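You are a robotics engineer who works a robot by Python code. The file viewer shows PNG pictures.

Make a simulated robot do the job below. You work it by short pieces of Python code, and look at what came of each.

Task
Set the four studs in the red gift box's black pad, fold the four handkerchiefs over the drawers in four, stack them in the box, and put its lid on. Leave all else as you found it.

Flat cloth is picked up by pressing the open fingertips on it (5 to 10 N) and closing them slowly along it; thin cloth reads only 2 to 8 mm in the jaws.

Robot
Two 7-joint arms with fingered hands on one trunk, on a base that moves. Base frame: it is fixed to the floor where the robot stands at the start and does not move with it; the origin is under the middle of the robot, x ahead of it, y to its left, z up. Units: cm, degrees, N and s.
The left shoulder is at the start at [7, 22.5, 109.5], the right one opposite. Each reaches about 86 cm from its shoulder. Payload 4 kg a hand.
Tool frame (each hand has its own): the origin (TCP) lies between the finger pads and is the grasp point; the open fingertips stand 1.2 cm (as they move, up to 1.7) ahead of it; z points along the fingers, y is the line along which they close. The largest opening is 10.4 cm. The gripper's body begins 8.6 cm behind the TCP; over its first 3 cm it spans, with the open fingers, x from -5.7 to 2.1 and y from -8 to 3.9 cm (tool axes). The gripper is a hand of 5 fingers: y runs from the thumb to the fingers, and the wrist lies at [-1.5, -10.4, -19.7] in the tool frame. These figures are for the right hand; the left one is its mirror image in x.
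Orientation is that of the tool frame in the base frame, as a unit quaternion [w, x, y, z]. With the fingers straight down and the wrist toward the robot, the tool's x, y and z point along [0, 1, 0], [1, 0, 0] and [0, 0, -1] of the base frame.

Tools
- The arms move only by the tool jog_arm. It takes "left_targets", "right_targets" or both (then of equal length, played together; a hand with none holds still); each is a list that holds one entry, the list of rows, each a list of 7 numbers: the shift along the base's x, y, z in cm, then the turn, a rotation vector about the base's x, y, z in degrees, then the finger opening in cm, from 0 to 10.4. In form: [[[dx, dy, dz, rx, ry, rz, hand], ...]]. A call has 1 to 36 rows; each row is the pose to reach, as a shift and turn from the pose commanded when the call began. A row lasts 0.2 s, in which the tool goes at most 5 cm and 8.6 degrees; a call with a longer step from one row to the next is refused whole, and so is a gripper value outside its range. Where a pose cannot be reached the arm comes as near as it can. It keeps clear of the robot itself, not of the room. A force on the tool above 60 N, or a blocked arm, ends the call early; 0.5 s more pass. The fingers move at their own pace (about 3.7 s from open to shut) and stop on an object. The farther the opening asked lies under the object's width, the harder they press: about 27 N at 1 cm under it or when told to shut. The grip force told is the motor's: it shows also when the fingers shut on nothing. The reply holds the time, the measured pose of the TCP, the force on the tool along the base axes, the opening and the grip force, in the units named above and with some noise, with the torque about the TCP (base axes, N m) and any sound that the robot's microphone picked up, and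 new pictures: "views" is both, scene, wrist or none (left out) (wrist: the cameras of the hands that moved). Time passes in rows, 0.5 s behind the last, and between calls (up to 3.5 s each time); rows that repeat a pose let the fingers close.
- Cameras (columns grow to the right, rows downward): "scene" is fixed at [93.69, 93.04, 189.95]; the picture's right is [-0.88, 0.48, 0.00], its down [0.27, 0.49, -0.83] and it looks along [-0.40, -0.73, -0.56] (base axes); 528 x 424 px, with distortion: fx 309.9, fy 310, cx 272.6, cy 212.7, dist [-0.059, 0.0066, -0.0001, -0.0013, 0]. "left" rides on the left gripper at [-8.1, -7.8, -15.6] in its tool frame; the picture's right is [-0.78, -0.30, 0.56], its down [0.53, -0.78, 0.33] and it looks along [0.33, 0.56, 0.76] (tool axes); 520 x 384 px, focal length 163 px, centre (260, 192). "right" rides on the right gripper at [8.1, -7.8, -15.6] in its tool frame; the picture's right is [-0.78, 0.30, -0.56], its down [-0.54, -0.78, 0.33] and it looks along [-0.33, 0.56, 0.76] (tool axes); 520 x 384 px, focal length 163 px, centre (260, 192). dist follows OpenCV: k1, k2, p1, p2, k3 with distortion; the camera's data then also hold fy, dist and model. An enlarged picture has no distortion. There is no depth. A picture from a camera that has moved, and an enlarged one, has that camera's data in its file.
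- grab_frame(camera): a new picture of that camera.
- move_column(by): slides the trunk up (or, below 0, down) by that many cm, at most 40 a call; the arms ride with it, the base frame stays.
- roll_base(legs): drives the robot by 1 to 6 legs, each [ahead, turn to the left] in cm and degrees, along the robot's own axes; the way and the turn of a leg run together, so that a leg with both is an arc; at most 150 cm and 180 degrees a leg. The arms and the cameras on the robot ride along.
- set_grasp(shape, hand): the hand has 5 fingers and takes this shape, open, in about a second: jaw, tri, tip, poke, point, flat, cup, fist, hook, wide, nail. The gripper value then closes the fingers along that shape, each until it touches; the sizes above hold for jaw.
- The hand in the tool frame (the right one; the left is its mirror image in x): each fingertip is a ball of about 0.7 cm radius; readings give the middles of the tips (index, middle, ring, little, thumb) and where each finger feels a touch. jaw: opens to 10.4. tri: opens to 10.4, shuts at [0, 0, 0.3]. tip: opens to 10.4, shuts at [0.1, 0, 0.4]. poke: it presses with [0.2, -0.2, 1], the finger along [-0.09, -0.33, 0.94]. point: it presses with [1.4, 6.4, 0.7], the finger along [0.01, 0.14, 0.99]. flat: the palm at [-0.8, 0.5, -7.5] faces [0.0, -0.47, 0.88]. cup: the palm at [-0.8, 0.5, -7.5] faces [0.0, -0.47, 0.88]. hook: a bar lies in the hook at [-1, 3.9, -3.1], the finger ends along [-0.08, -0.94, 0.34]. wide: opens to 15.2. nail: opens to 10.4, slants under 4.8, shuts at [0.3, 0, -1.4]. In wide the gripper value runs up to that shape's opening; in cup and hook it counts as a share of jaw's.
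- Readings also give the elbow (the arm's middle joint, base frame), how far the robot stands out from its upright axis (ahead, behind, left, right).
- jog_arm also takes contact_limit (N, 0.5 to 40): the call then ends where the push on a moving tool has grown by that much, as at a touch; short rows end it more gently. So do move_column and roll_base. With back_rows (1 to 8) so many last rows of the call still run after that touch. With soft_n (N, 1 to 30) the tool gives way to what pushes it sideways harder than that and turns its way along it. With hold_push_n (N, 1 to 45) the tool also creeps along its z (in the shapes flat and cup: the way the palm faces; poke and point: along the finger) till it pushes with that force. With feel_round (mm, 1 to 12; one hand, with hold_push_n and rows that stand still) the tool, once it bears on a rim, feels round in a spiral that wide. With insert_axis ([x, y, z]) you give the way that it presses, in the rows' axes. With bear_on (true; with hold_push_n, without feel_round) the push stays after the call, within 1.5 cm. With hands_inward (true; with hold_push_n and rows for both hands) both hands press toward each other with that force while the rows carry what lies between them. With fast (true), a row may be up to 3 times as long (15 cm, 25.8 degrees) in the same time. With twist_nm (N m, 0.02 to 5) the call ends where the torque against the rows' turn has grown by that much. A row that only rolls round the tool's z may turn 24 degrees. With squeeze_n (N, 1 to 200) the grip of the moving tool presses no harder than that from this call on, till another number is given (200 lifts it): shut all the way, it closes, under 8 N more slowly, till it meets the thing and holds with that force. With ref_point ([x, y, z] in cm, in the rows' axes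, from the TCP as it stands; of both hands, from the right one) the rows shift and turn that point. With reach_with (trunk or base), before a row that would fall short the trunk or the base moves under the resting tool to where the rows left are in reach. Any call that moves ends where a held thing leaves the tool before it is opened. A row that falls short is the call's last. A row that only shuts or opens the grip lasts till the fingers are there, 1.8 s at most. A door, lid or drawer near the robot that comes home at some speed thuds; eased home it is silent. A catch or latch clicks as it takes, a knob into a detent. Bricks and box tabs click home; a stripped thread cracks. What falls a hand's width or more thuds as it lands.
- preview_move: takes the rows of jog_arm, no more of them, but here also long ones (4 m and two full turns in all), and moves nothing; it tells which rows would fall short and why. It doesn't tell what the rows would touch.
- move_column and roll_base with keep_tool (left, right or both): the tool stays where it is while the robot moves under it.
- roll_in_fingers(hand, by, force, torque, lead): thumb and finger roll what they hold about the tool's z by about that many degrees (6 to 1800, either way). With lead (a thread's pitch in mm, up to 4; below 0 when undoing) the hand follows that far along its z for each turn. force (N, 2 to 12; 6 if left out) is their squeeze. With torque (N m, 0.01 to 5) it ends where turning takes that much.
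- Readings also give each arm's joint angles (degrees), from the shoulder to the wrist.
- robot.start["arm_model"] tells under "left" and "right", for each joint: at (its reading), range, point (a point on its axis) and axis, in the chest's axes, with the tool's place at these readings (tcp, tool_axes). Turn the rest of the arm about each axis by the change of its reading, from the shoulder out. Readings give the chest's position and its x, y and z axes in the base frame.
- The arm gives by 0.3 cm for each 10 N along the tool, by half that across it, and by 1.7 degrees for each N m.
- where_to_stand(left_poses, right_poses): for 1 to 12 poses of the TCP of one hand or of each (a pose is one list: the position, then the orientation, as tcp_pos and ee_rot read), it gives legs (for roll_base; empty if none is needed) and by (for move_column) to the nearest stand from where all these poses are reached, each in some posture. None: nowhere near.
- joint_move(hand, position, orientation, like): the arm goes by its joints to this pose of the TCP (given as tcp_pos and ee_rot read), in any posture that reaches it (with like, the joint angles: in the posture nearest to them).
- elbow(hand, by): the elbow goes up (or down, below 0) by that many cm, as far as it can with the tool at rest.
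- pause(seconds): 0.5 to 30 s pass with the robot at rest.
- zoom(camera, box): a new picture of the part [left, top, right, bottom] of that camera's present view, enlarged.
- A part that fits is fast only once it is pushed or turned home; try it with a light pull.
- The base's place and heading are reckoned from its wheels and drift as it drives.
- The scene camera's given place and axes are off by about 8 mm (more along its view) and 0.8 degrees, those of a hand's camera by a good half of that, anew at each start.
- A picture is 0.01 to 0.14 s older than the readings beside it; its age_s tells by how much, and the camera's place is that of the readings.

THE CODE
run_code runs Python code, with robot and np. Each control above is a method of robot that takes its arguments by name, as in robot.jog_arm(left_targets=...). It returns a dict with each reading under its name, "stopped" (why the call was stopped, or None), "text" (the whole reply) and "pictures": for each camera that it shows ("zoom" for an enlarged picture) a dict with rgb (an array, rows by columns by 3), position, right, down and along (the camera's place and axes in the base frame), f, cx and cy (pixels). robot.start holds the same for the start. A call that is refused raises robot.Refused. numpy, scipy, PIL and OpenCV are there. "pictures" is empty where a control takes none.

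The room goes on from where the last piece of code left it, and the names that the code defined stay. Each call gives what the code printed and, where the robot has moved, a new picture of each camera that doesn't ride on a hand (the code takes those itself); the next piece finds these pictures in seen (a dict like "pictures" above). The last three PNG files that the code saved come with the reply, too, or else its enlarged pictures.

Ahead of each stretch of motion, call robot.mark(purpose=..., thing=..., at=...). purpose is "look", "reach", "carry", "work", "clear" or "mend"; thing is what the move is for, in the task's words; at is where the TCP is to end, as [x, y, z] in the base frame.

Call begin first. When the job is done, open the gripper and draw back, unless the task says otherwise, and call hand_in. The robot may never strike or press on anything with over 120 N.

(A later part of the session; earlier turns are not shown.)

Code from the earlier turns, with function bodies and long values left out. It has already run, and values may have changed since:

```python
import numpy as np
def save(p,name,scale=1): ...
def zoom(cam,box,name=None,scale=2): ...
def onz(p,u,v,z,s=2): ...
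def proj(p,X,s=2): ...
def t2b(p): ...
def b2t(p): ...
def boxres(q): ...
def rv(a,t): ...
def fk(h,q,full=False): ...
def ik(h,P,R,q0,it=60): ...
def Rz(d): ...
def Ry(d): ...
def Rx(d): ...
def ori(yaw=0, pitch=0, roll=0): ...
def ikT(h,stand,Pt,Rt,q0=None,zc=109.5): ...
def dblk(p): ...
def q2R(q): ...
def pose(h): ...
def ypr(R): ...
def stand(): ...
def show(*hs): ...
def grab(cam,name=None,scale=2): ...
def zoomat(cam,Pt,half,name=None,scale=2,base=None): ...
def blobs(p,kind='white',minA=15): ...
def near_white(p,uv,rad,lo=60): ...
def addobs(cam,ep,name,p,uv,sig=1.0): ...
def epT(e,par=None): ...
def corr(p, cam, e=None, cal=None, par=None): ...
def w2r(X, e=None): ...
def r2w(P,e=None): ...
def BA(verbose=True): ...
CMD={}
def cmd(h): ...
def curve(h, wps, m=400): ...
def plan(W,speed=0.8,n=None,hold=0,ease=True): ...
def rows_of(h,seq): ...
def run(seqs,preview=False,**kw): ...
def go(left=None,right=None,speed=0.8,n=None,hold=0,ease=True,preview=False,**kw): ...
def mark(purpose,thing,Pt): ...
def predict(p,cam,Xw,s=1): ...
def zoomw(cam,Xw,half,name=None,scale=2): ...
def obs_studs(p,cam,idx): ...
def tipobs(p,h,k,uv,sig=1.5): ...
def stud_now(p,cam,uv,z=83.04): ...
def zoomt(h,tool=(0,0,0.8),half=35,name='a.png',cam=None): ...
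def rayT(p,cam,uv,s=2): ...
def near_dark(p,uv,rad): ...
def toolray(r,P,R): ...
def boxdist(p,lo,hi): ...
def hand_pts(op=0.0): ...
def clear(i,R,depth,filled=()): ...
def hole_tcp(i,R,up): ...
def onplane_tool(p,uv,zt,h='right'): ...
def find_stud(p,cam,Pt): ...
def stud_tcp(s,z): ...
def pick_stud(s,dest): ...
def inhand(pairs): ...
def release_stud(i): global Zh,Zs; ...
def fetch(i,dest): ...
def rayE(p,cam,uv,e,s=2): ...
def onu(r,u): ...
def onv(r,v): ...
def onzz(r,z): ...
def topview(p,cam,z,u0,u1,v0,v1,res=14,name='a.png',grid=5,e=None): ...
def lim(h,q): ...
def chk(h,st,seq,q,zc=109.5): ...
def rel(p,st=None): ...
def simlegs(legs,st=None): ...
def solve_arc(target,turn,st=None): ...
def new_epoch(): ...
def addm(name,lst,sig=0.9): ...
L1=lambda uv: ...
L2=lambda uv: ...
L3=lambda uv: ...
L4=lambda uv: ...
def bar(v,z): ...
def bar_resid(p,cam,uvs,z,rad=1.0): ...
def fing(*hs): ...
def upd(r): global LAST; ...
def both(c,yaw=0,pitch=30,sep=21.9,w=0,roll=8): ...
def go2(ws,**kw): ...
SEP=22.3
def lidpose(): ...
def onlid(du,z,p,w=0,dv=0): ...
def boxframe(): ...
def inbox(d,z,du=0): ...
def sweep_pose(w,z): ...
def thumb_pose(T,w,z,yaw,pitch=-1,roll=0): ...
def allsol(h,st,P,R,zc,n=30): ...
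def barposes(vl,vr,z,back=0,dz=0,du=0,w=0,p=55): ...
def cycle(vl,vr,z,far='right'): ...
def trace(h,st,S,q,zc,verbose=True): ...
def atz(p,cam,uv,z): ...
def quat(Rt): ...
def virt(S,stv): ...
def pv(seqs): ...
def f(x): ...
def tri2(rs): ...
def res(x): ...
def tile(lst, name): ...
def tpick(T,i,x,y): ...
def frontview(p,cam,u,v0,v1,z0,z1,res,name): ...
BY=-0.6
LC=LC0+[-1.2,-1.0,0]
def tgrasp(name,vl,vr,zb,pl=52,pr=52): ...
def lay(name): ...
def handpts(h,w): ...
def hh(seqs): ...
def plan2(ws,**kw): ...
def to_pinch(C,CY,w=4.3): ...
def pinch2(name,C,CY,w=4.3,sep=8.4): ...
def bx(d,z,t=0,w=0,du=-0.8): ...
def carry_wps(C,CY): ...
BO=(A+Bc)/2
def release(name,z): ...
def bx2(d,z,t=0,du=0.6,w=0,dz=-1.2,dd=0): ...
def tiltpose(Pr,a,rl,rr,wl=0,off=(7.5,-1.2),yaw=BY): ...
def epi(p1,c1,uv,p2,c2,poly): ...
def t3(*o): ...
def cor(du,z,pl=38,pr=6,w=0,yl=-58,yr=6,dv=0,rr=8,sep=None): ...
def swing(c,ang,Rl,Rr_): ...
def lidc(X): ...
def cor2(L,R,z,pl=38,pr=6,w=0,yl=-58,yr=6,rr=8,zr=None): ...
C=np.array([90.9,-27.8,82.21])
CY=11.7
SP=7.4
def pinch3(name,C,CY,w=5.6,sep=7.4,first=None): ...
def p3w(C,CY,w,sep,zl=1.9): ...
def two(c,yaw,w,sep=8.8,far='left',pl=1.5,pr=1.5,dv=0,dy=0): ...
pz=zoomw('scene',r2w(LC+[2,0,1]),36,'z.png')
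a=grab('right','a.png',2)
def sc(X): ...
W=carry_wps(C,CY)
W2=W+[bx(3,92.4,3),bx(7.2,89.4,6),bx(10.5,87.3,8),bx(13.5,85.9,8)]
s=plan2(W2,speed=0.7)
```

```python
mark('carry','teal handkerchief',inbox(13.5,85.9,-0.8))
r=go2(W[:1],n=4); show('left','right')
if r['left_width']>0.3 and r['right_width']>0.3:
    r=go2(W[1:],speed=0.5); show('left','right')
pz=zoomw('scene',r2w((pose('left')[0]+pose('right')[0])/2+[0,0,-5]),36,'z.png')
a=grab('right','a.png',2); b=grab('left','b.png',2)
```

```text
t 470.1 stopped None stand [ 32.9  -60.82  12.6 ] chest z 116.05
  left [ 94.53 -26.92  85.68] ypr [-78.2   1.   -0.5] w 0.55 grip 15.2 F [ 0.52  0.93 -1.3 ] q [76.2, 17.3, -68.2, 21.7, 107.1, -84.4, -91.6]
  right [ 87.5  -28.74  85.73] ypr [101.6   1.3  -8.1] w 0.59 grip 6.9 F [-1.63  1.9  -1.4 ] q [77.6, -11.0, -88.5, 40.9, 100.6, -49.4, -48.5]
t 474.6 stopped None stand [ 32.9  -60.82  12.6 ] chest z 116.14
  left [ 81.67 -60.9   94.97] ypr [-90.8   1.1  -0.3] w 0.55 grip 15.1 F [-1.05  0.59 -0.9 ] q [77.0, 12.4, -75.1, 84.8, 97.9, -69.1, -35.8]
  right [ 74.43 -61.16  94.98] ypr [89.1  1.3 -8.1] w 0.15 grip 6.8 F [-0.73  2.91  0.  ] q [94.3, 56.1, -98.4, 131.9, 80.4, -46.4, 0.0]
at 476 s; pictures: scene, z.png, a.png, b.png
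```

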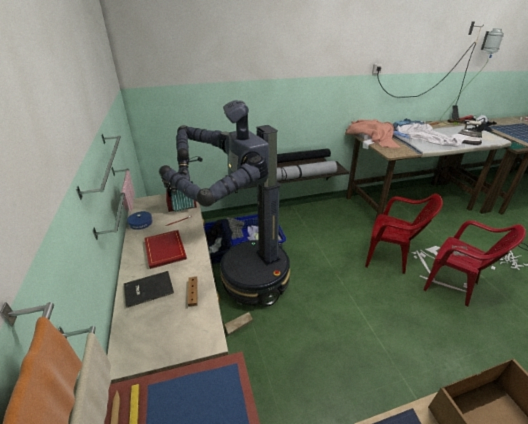

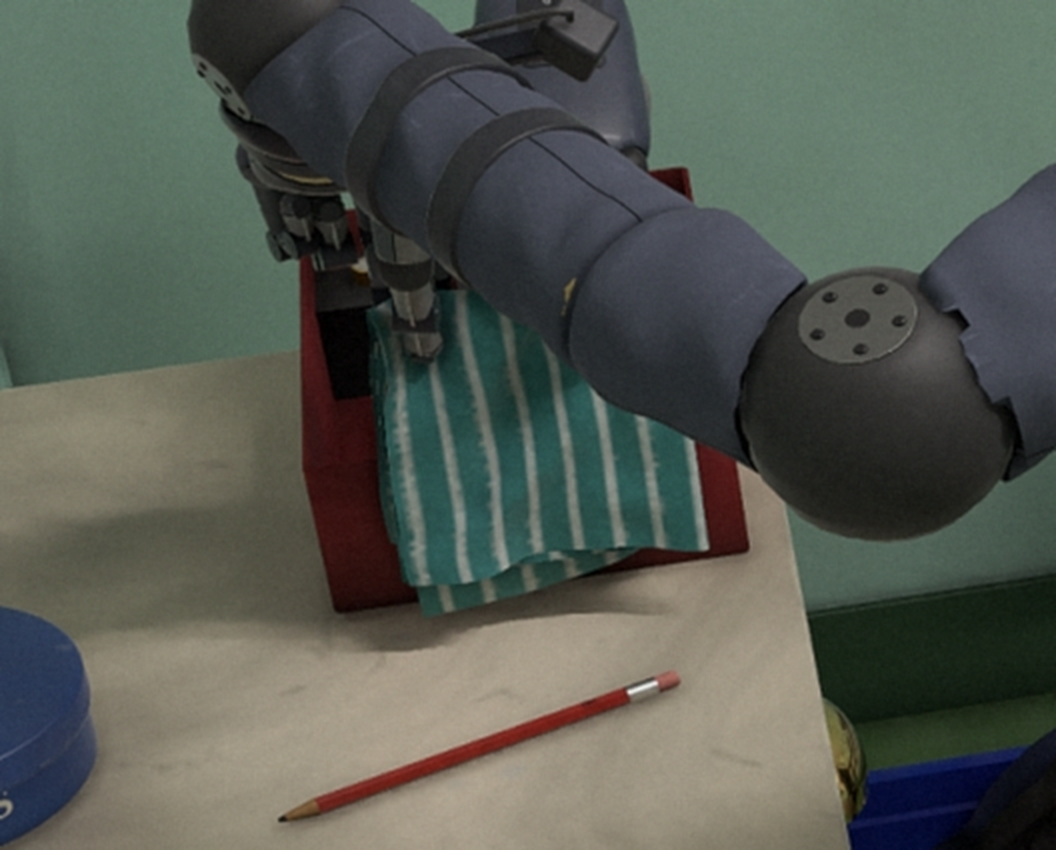

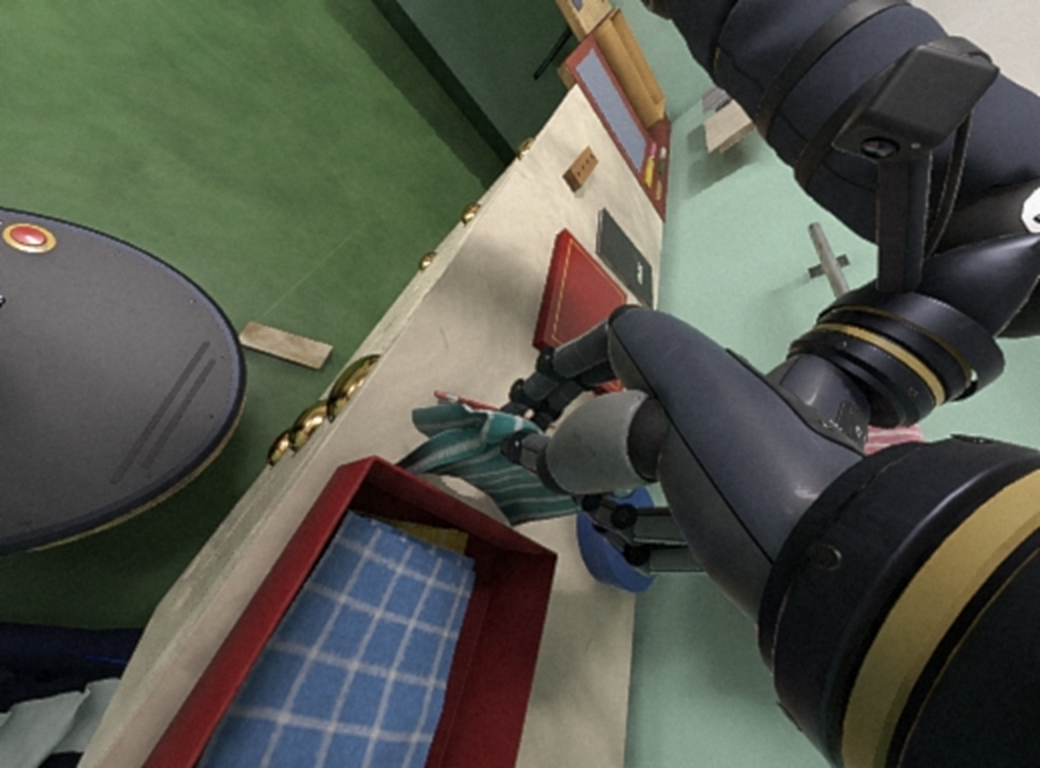

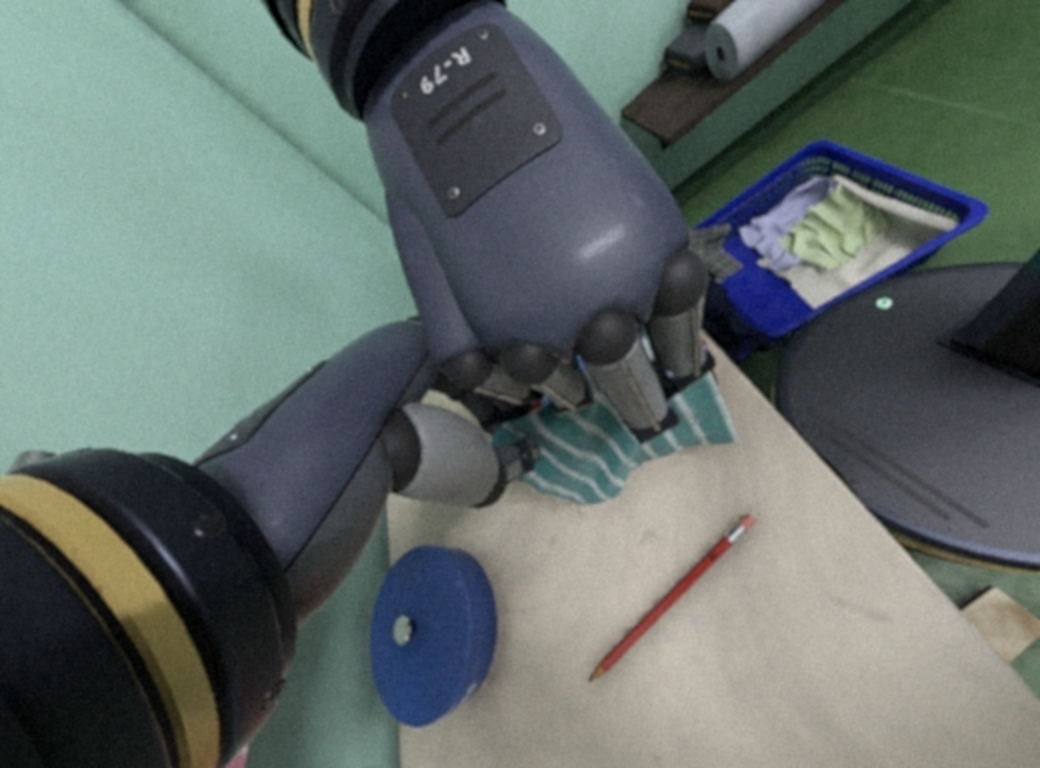

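```python
print(t3((pz,'scene',(708,550)),(b,'left',(735,442)),(a,'right',(412,410))))
print(t3((pz,'scene',(708,550)),(b,'left',(735,442))))
def atv(p,cam,uv,v):
    o,d=rayT(p,cam,uv); return np.round(o+d*(v-o[1])/d[1],2)
for uv in ((410,584),(424,616),(368,312),(708,550)): print(uv,[atv(pz,'scene',uv,v) for v in (-60,-61,-62)])
for uv in ((373,457),(556,554)): print(np.round(atz(a,'right',uv,87.4),2))
for uv in ((352,511),(476,560)): print('blue',np.round(atz(a,'right',uv,82.0),2))
za=zoom('right',[170,160,330,280],'za.png',2)
zb=zoom('left',[230,160,390,280],'zb.png',2)
```

```text
(array([ 71.68, -58.48,  83.76]), [0.15, 0.2, 0.09])
(array([ 71.71, -58.33,  83.95]), [0.15, 0.15])
(410, 584) [array([ 84.02, -60.  ,  83.52]), array([ 84.1, -61. ,  82.9]), array([ 84.17, -62.  ,  82.28])]
(424, 616) [array([ 83.73, -60.  ,  81.81]), array([ 83.81, -61.  ,  81.18]), array([ 83.88, -62.  ,  80.55])]
(368, 312) [array([ 83.4 , -60.  ,  96.85]), array([ 83.47, -61.  ,  96.3 ]), array([ 83.54, -62.  ,  95.76])]
(708, 550) [array([ 71.56, -60.  ,  82.92]), array([ 71.57, -61.  ,  82.3 ]), array([ 71.57, -62.  ,  81.68])]
[ 69.92 -64.03  87.4 ]
[ 87.43 -64.1   87.4 ]
blue [ 71.93 -66.62  82.  ]
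blue [ 83.54 -66.33  82.  ]
at 476 s; pictures: za.png, zb.png
```

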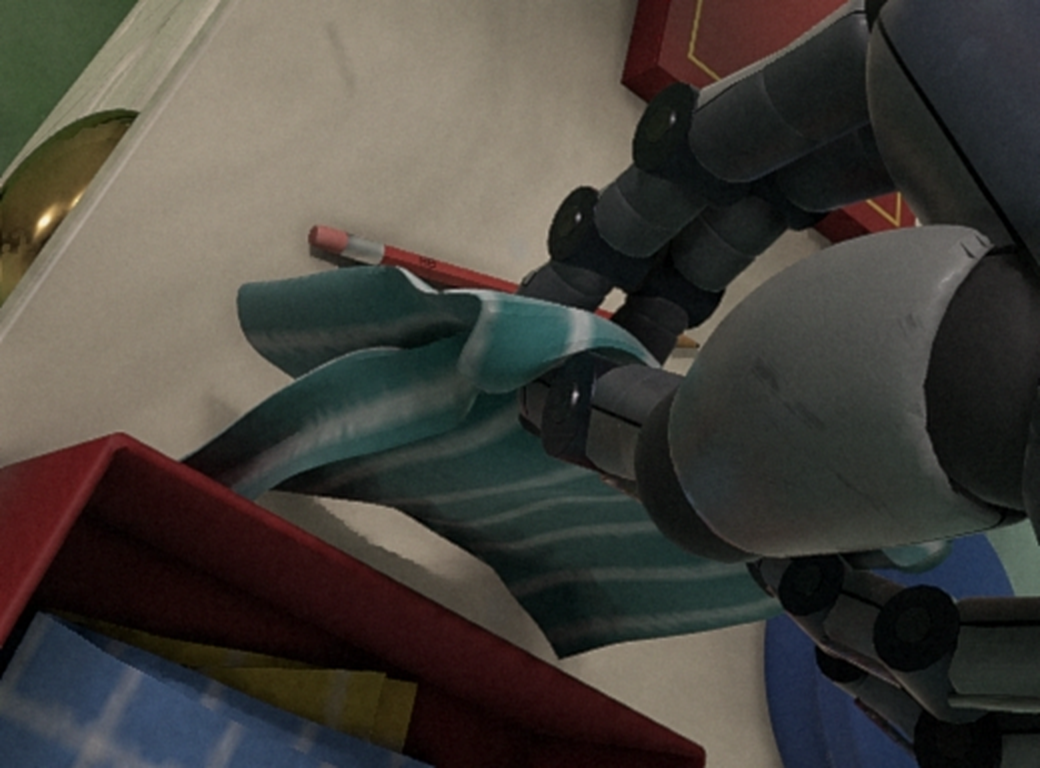

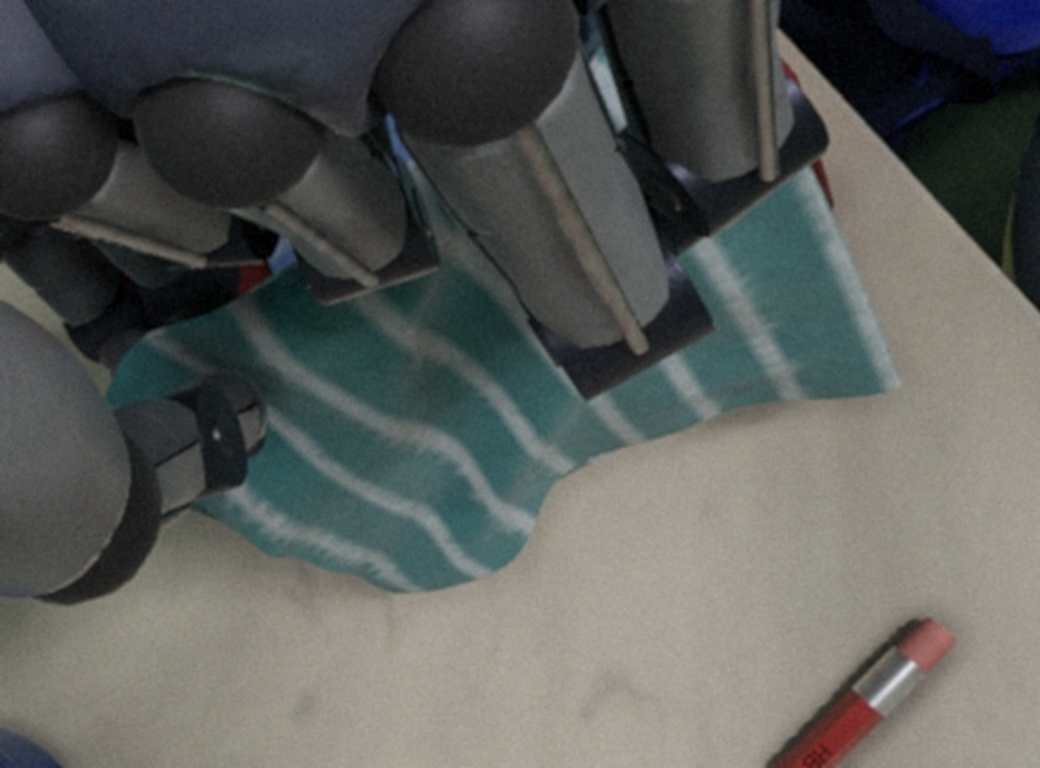

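```python
CMD.clear()
DU=-0.3
W=[bx(3,92.4,3,du=DU),bx(7.2,89.5,6,du=DU),bx(10.6,87.4,8,du=DU),bx(13.9,86.0,8,du=DU)]
s=plan2(W,n=18); t=pv(s); print(t,hh(s).min()); assert t.startswith('every')
mark('carry','teal handkerchief',inbox(13.9,86.0,DU))
r=run(s); show('left','right')
pz=zoomw('scene',r2w(inbox(8,85,0)),30,'z.png')
a=grab('right','a.png',2); b=grab('left','b.png',2)
```

```text
every row is in reach 0.3
t 479.7 stopped None stand [ 32.9  -60.82  12.6 ] chest z 116.06
  left [ 81.86 -78.06  86.  ] ypr [-90.7  -6.4   0.2] w 0.0 grip 14.7 F [ 0.43  1.32 -0.2 ] q [75.8, -19.5, -88.1, 53.8, 91.9, -61.2, -34.5]
  right [ 74.52 -78.02  86.03] ypr [89.6  9.3 -8. ] w 0.07 grip 6.7 F [-0.52  2.44 -0.9 ] q [79.9, 89.3, -105.6, 126.4, 113.7, -32.9, -66.1]
at 480 s; pictures: scene, z.png, a.png, b.png
```

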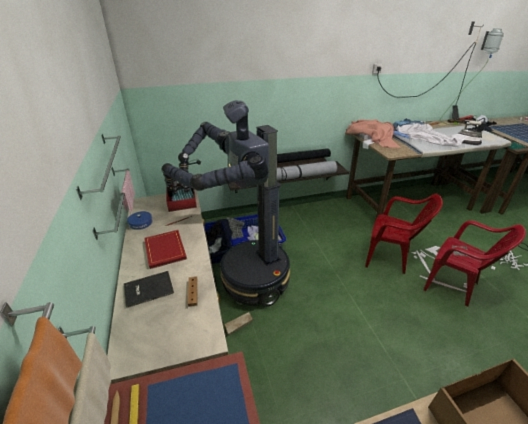

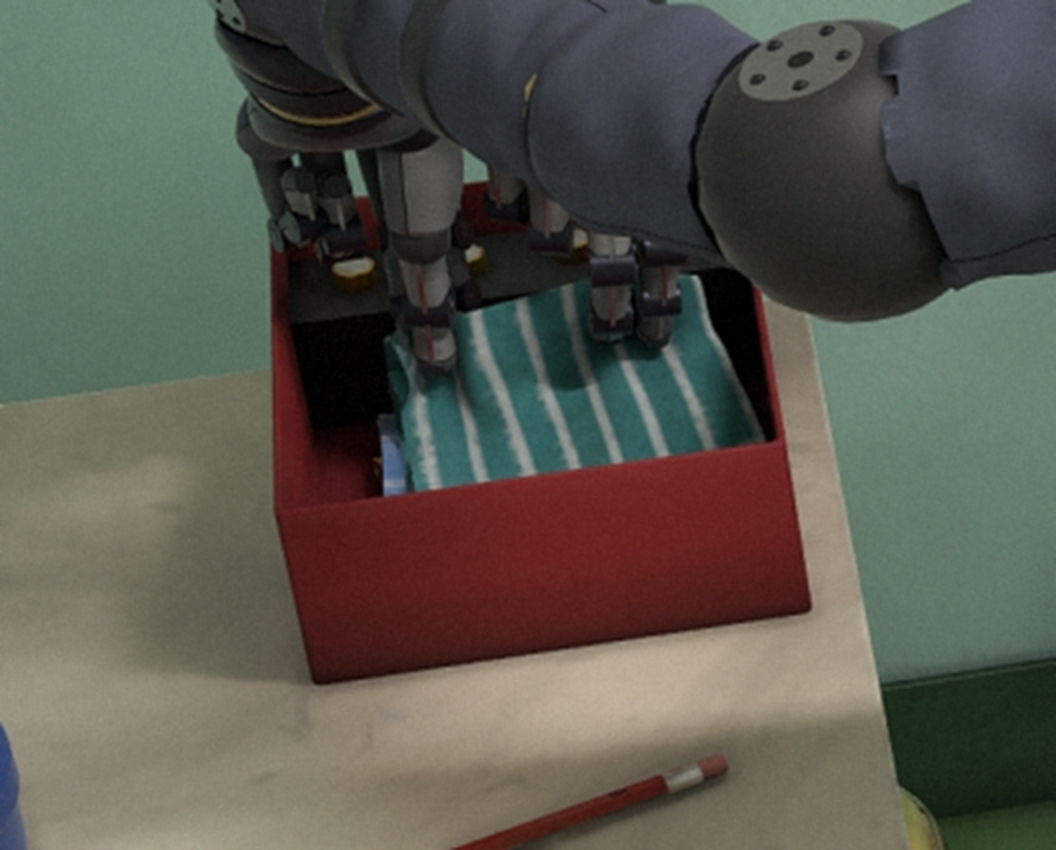

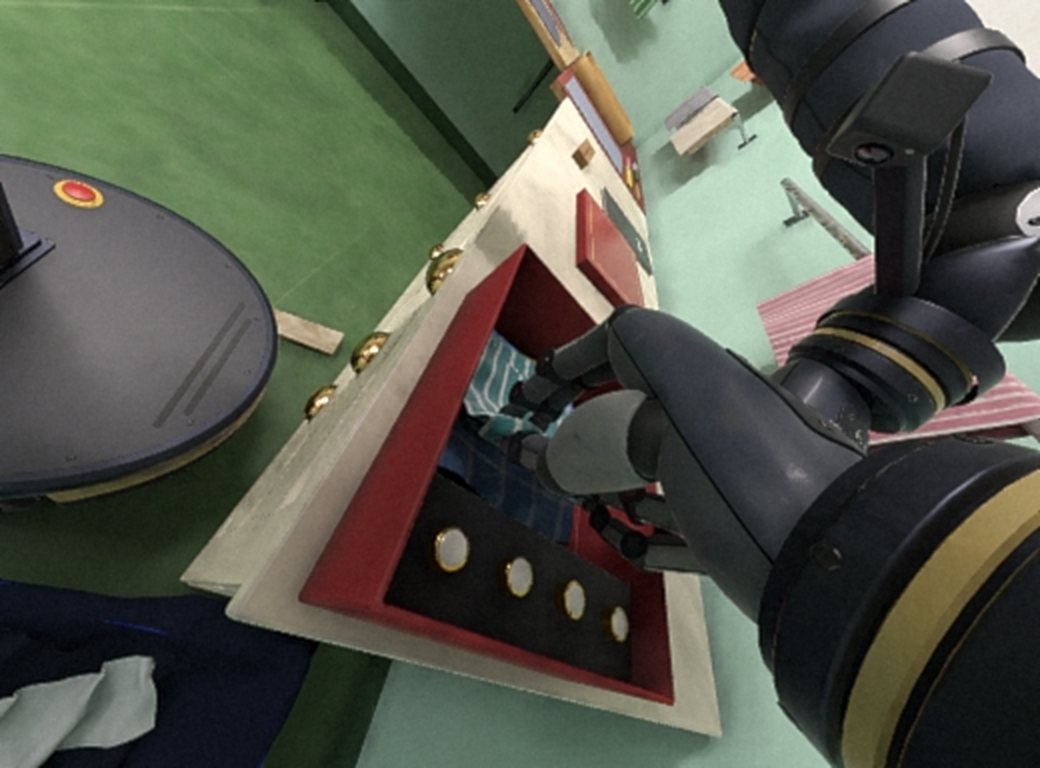

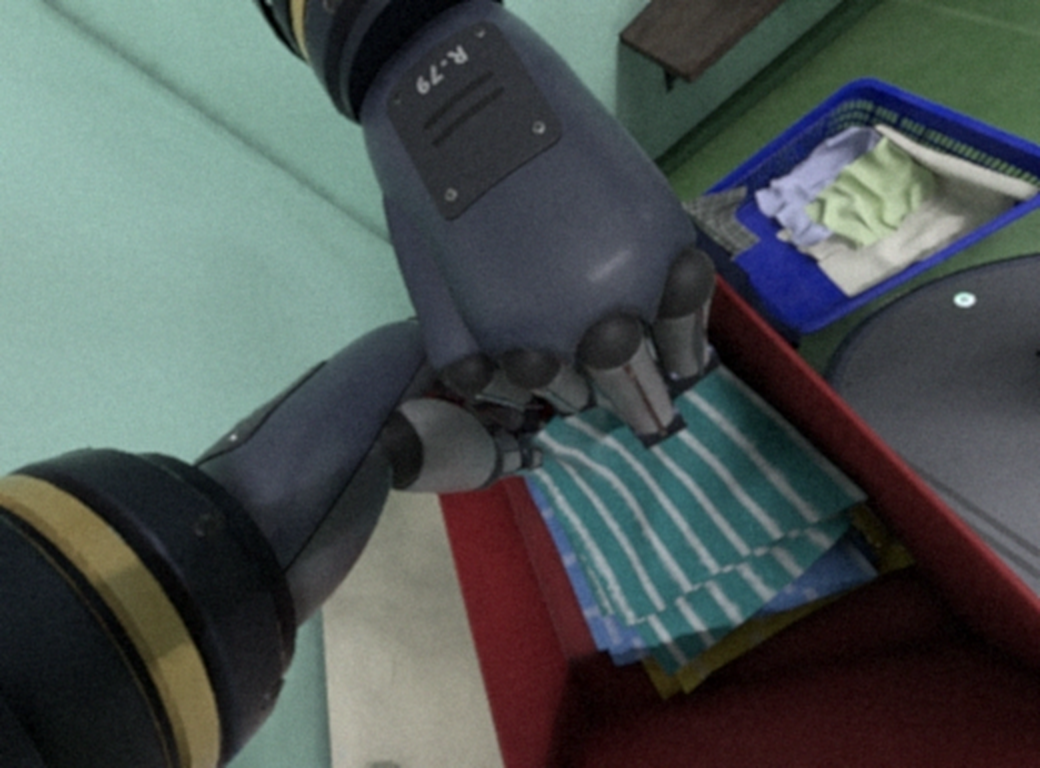

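```python
zb=zoom('left',[240,170,460,360],'zb.png',2)
za=zoom('right',[200,150,360,290],'za.png',2)
topview(b,'left',82.8,68,90,-84,-62,30,'tb.png',2)
```

```text
at 480 s; pictures: zb.png, za.png, tb.png
```

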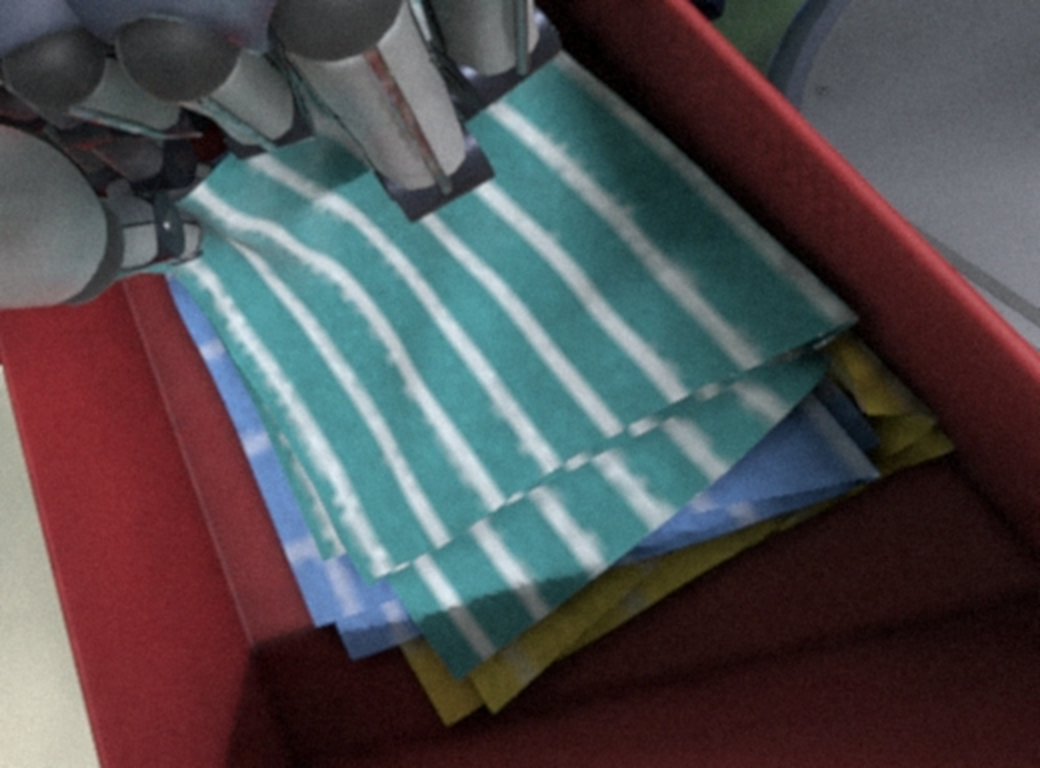

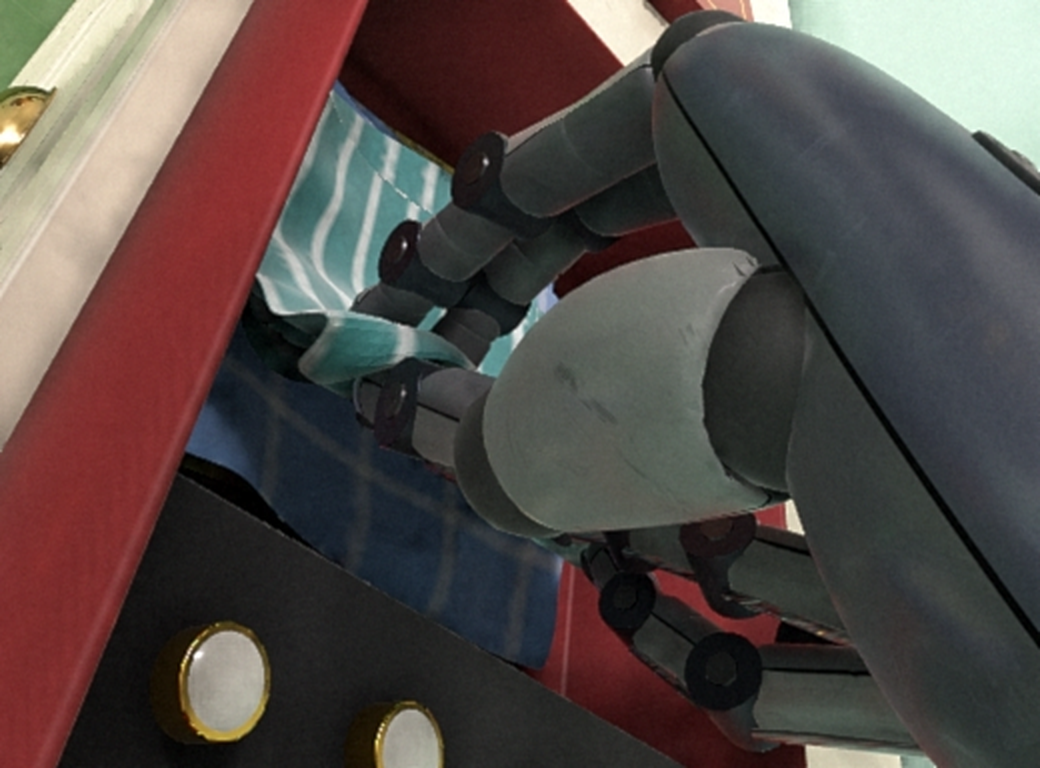

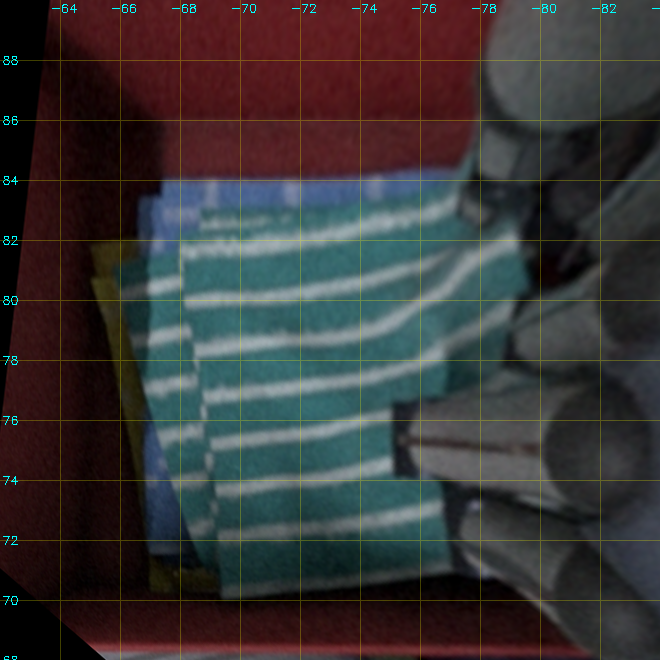

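```python
def release(name,z,DU=-0.3,d0=13.9):
    def up(d,zz,du,sep,dv,dy,w,p=5): return two(inbox(d,zz,du),BY,w,sep,dv=dv,dy=dy,pl=p,pr=p+2)
    W=[bx(d0+0.2,z+2.4,7,2.8,du=DU),bx(d0-0.7,z+6,4,3,du=DU),up(9,z+11,3,9.6,3.5,10,3.4),up(4,z+16,8,6,9,45,4.2,10)]
    s=plan2(W,speed=0.6); t=pv(s); print(hh(s).min(),t); assert t.startswith('every')
    mark('clear',name,inbox(4,z+16,8))
    r=go2([((None,None,2.4),(None,None,2.4))],n=1)
    r=go2(W,speed=0.6); show('left','right'); print(r['stopped'])
release('teal handkerchief',86.0)
pz=zoomw('scene',r2w(inbox(8,85,0)),30,'z.png')
a=grab('right','a.png',2); b=grab('left','b.png',2)
```

```text
0.4 every row is in reach
t 484.4 stopped None stand [ 32.9  -60.82  12.6 ] chest z 116.09
  left [ 89.76 -59.21 101.95] ypr [-45.7  10.1   0.1] w 4.0 grip 0.1 F [-0.1  -1.45  0.7 ] q [94.3, 18.5, -89.5, 91.5, 79.0, -46.7, 20.7]
  right [ 83.59 -77.17 102.02] ypr [44.4 11.9 -8.2] w 4.0 grip 0.1 F [-1.71  1.78 -0.9 ] q [93.3, 85.7, -86.3, 135.0, 69.8, -51.3, 23.6]
None
at 484 s; pictures: scene, z.png, a.png, b.png
```

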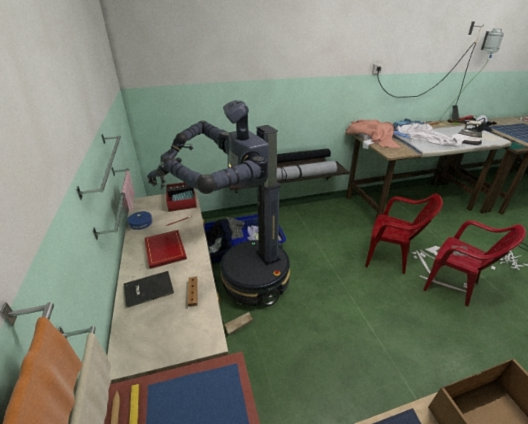

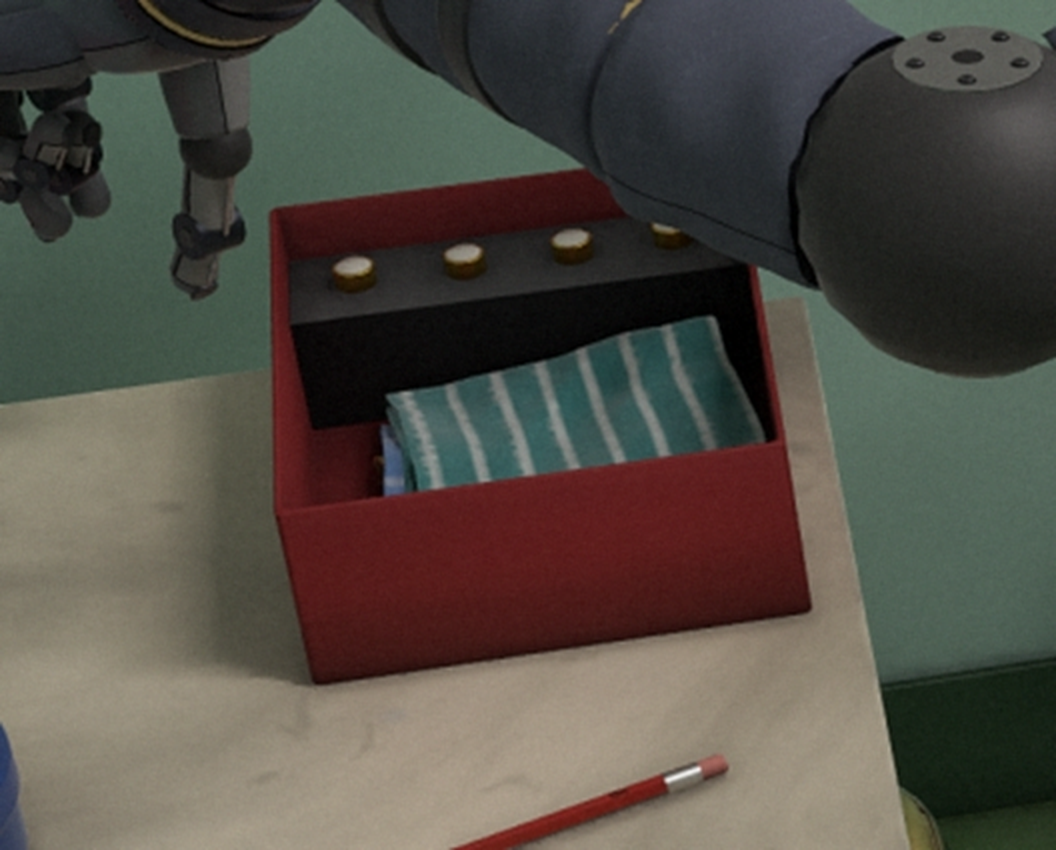

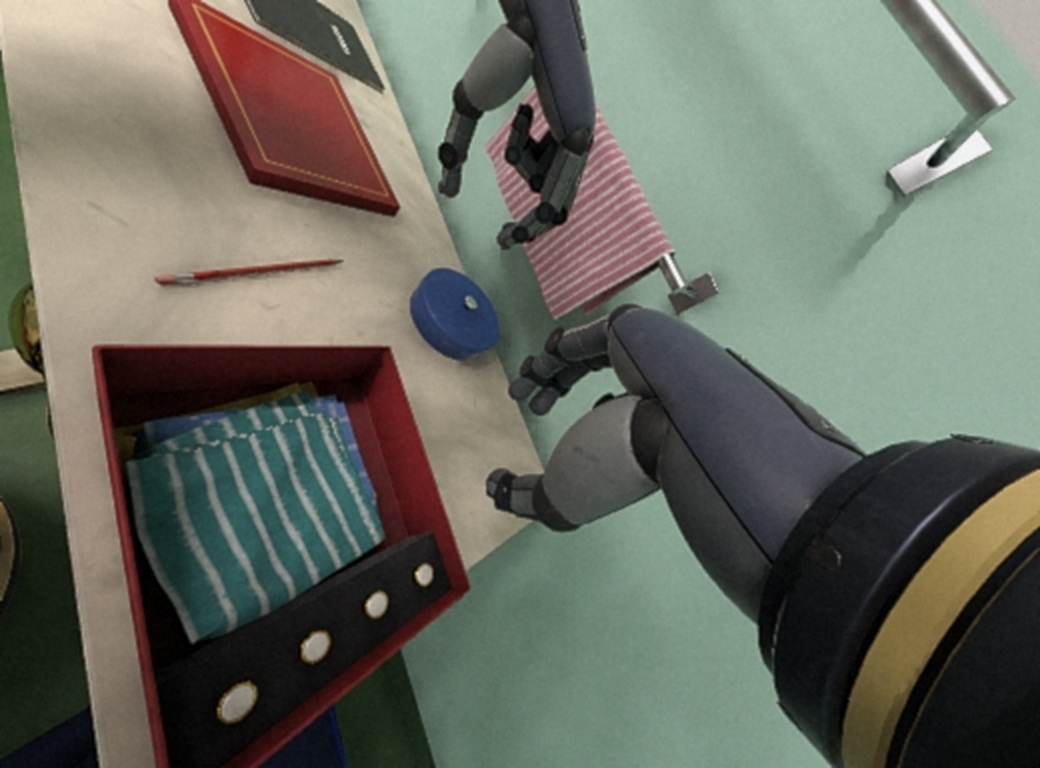

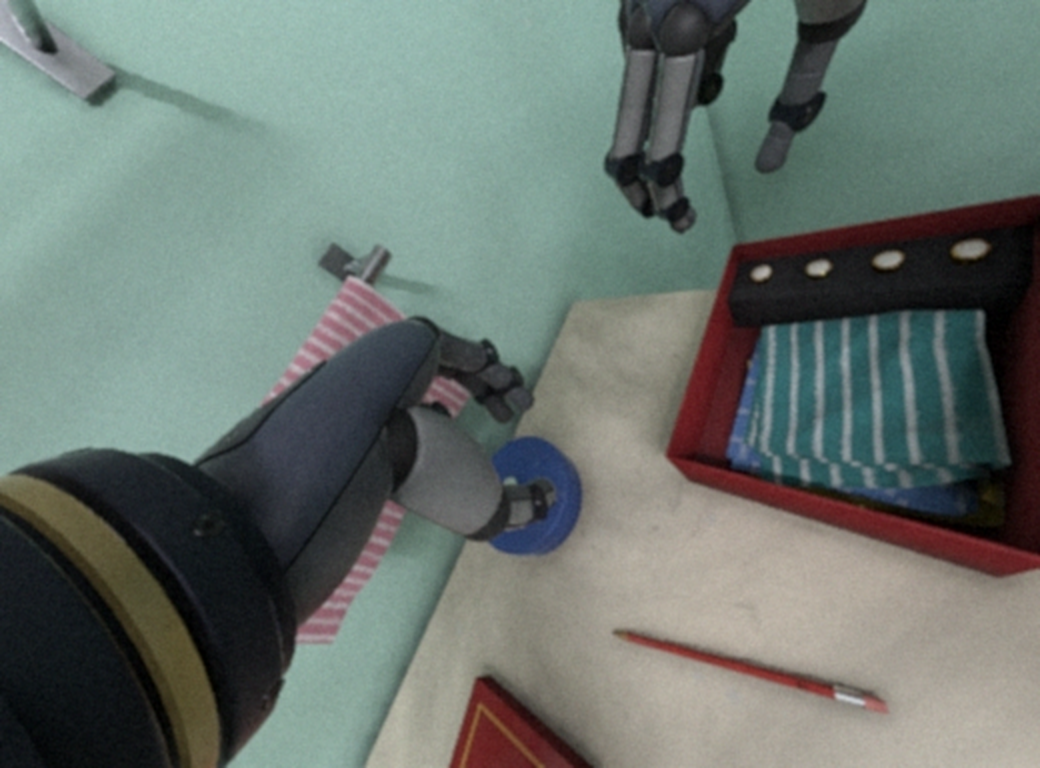

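```python
print('near-right',t3((pz,'scene',(716,318)),(a,'right',(193,643)),(b,'left',(983,311))))
print('far-right',t3((pz,'scene',(387,396)),(a,'right',(385,541)),(b,'left',(762,327))))
print('near-left',t3((a,'right',(127,462)),(b,'left',(1011,464))))
print('long corner',t3((a,'right',(311,390)),(b,'left',(755,472))))
print(SEP)
pp=zoomw('scene',r2w(np.array([105.4,-53,103])),30,'z.png')
frontview(a,'right',104.6,-72,-34,92,114,22,'fa.png')
```

```text
near-right (array([ 71.45, -81.12,  83.44]), [0.06, 0.11, 0.06])
far-right (array([ 84.27, -81.16,  81.97]), [0.12, 0.08, 0.16])
near-left (array([ 70.31, -69.84,  83.74]), [0.08, 0.08])
long corner (array([ 82.04, -65.94,  82.05]), [0.19, 0.19])
22.3
at 484 s; pictures: z.png, fa.png
```

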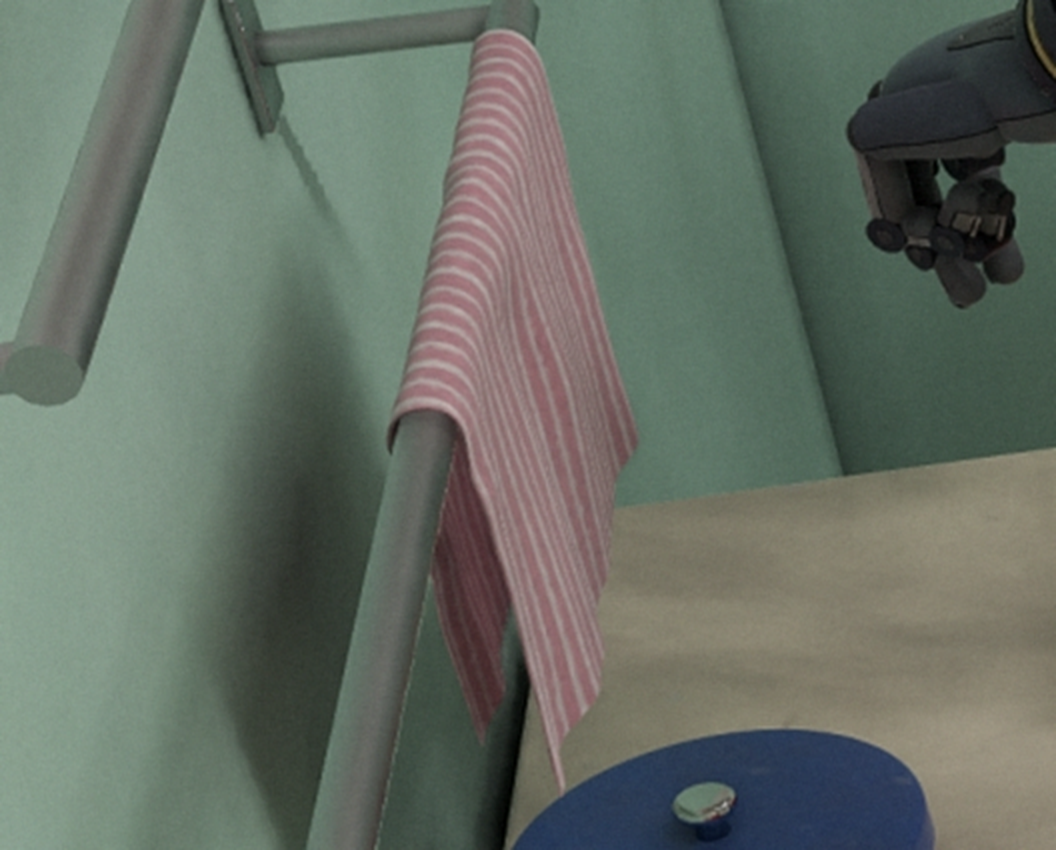

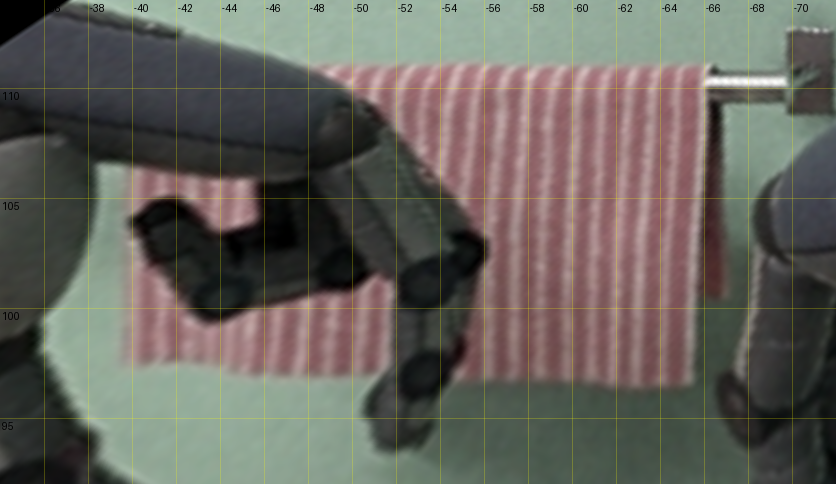

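```python
print('FR',t3((pp,'scene',(638,445)),(a,'right',(556,319))))
vl,vr,zb=-42.45,-63.65,109.98
def bpp(back,w,dz=0,du=0,pl=46,pr=58): return (barposes(vl,vr,zb,back,dz,du,w,pl)[0],barposes(vl,vr,zb,back,dz,du,w,pr)[1])
w1=bpp(10,4.2,-3,-1.5,36,42); w1=((w1[0][0]+[0,-2,0],Rz(-8)@w1[0][1],4.2),(w1[1][0]+[0,-2,0],Rz(8)@w1[1][1],4.2))
W=[w1,bpp(4.2,4.2)]
s=plan2(W,speed=0.75); t=pv(s); print(t,hh(s).min(),len(s['left'])); assert t.startswith('every')
mark('reach','pink handkerchief',bar((vl+vr)/2,zb))
r=run(s); show('left','right')
a=grab('right'); b=grab('left')
frontview(a,'right',104.6,-72,-34,92,114,22,'fa.png'); frontview(b,'left',104.6,-72,-34,92,114,22,'fb.png')
tile(['fa.png','fb.png'],'f.png'); save(a,'a.png',2); save(b,'b.png',2)
```

```text
FR (array([104.88, -65.  ,  95.94]), [0.66, 0.66])
every row is in reach 7.1 13
t 487.3 stopped None stand [ 32.89 -60.83  12.6 ] chest z 116.08
  left [102.59 -41.88 112.69] ypr [-0.7 46.1 -7.8] w 4.0 grip 0.0 F [-2.19 -0.27  1.3 ] q [83.5, 32.1, -76.7, 94.4, 15.3, -44.9, 73.9]
  right [102.04 -64.22 112.08] ypr [-0.4 57.7  7.8] w 4.0 grip 0.1 F [-0.94  2.97  0.9 ] q [84.4, 46.8, -87.8, 115.0, -9.5, -74.7, 95.7]
Traceback (most recent call last):
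  File "code176", line 11, in <module>
    tile(['fa.png','fb.png'],'f.png'); save(a,'a.png',2); save(b,'b.png',2)
    ~~~~^^^^^^^^^^^^^^^^^^^^^^^^^^^^^
  File "code103", line 6, in tile
    for i,(cam,n,half) in enumerate(lst):
          ^^^^^^^^^^^^
ValueError: too many values to unpack (expected 3)
at 487 s; pictures: scene, fa.png, fb.png
```

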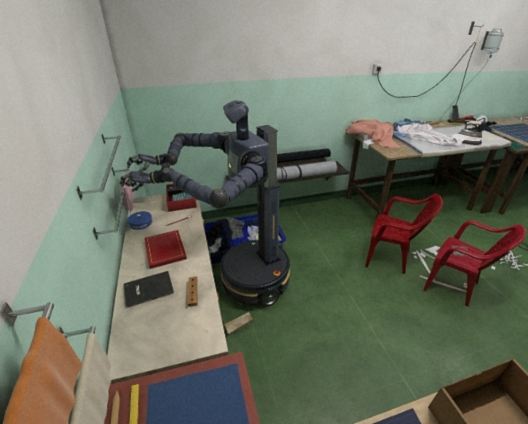

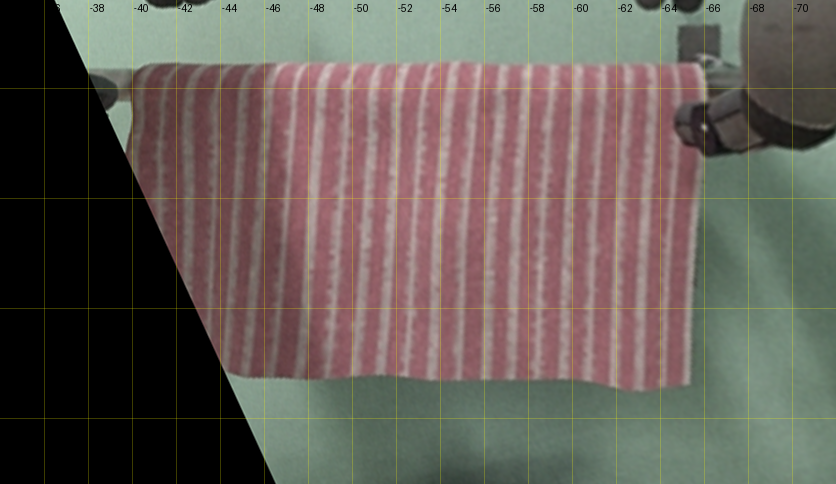

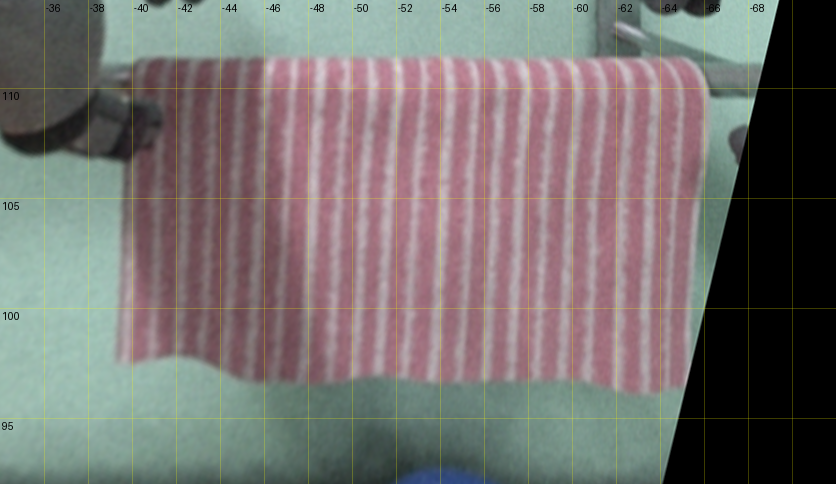

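```python
vl,vr=-42.3,-63.75; SEP=vl-vr
CMD.clear()
def bpp(back,w,dz=0,du=0,pl=42,pr=66): return (barposes(vl,vr,zb,back,dz,du,w,pl)[0],barposes(vl,vr,zb,back,dz,du,w,pr)[1])
Wt=[bpp(0,3.6),bpp(3,0),bpp(3,0,6,-2),bpp(3,0,10.5,-6,42,56),both([96,-42,121],3,44,SEP),onlid(5,33,38),onlid(7.5,22,31),onlid(8.3,13,28)]
print(pv(plan2(Wt,speed=0.7)))
for w in Wt: print(np.round(w[0][0],1),np.round(w[1][0],1),round(np.linalg.norm(w[0][0]-w[1][0]),2))
```

```text
every row is in reach
[105.6 -42.3 109.8] [105.6 -63.7 109.9] 21.38
[103.6 -41.9 112. ] [102.9 -64.1 111.1] 22.24
[101.6 -41.9 118. ] [100.9 -64.1 117.1] 22.24
[ 97.6 -41.9 122.5] [ 97.1 -64.1 122. ] 22.22
[ 95.4 -31.3 121. ] [ 96.6 -52.7 121. ] 21.45
[ 92.8 -16.5 115.2] [ 95.4 -37.8 115.2] 21.45
[ 95.3 -16.2 104.2] [ 97.9 -37.5 104.2] 21.45
[ 96.1 -16.1  95.2] [ 98.7 -37.4  95.2] 21.45
at 487 s; pictures: scene
```

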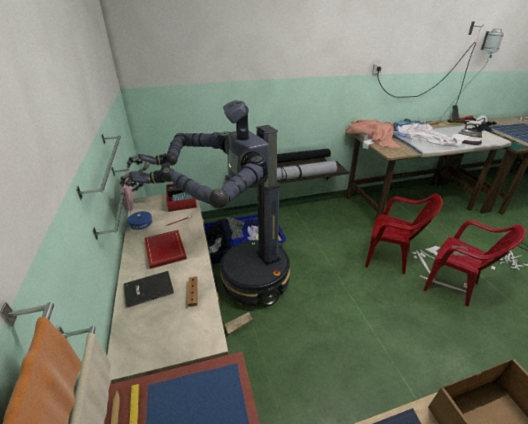

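```python
SEP=22.2
bp=tgrasp('pink handkerchief',vl,vr,zb,42,66)
a=grab('right','a.png',2); b=grab('left','b.png',2)
pp=zoomw('scene',r2w(np.array([103,-53,106])),30,'z.png')
```

```text
t 489.0 stopped None stand [ 32.9  -60.82  12.6 ] chest z 115.96
  left [105.56 -42.31 109.79] ypr [-0.8 41.9 -7.8] w 3.66 grip 0.0 F [-1.49  0.29  1.6 ] q [83.8, 27.5, -78.6, 85.1, 20.2, -41.4, 70.3]
  right [105.63 -63.75 109.88] ypr [-0.3 66.3  7.8] w 3.66 grip 0.2 F [-0.71  3.32  2.5 ] q [80.3, 43.6, -91.5, 105.4, -25.5, -71.0, 104.6]
t 491.7 stopped None stand [ 32.9  -60.82  12.6 ] chest z 115.96
  left [105.69 -42.27 109.96] ypr [-0.7 42.  -7.8] w 0.33 grip 4.6 F [3.21 1.71 4.2 ] q [83.9, 27.4, -78.5, 84.9, 20.2, -41.3, 70.3]
  right [105.78 -63.79 109.99] ypr [-0.8 66.4  8. ] w 0.18 grip 5.5 F [1.15 2.29 3.6 ] q [80.4, 43.5, -91.4, 105.2, -25.4, -71.0, 104.5]
t 494.7 stopped None stand [ 32.9  -60.82  12.6 ] chest z 116.11
  left [103.59 -41.95 111.98] ypr [-0.5 42.2 -8.1] w 0.26 grip 5.1 F [-0.2   0.47  0.4 ] q [86.1, 30.5, -78.9, 90.3, 22.3, -44.1, 71.0]
  right [102.98 -64.06 111.11] ypr [-0.3 66.3  7.8] w 0.0 grip 5.0 F [-0.03  4.9   0.4 ] q [80.4, 45.7, -90.6, 111.7, -24.3, -74.5, 101.8]
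at 496 s; pictures: scene, a.png, b.png, z.png
```

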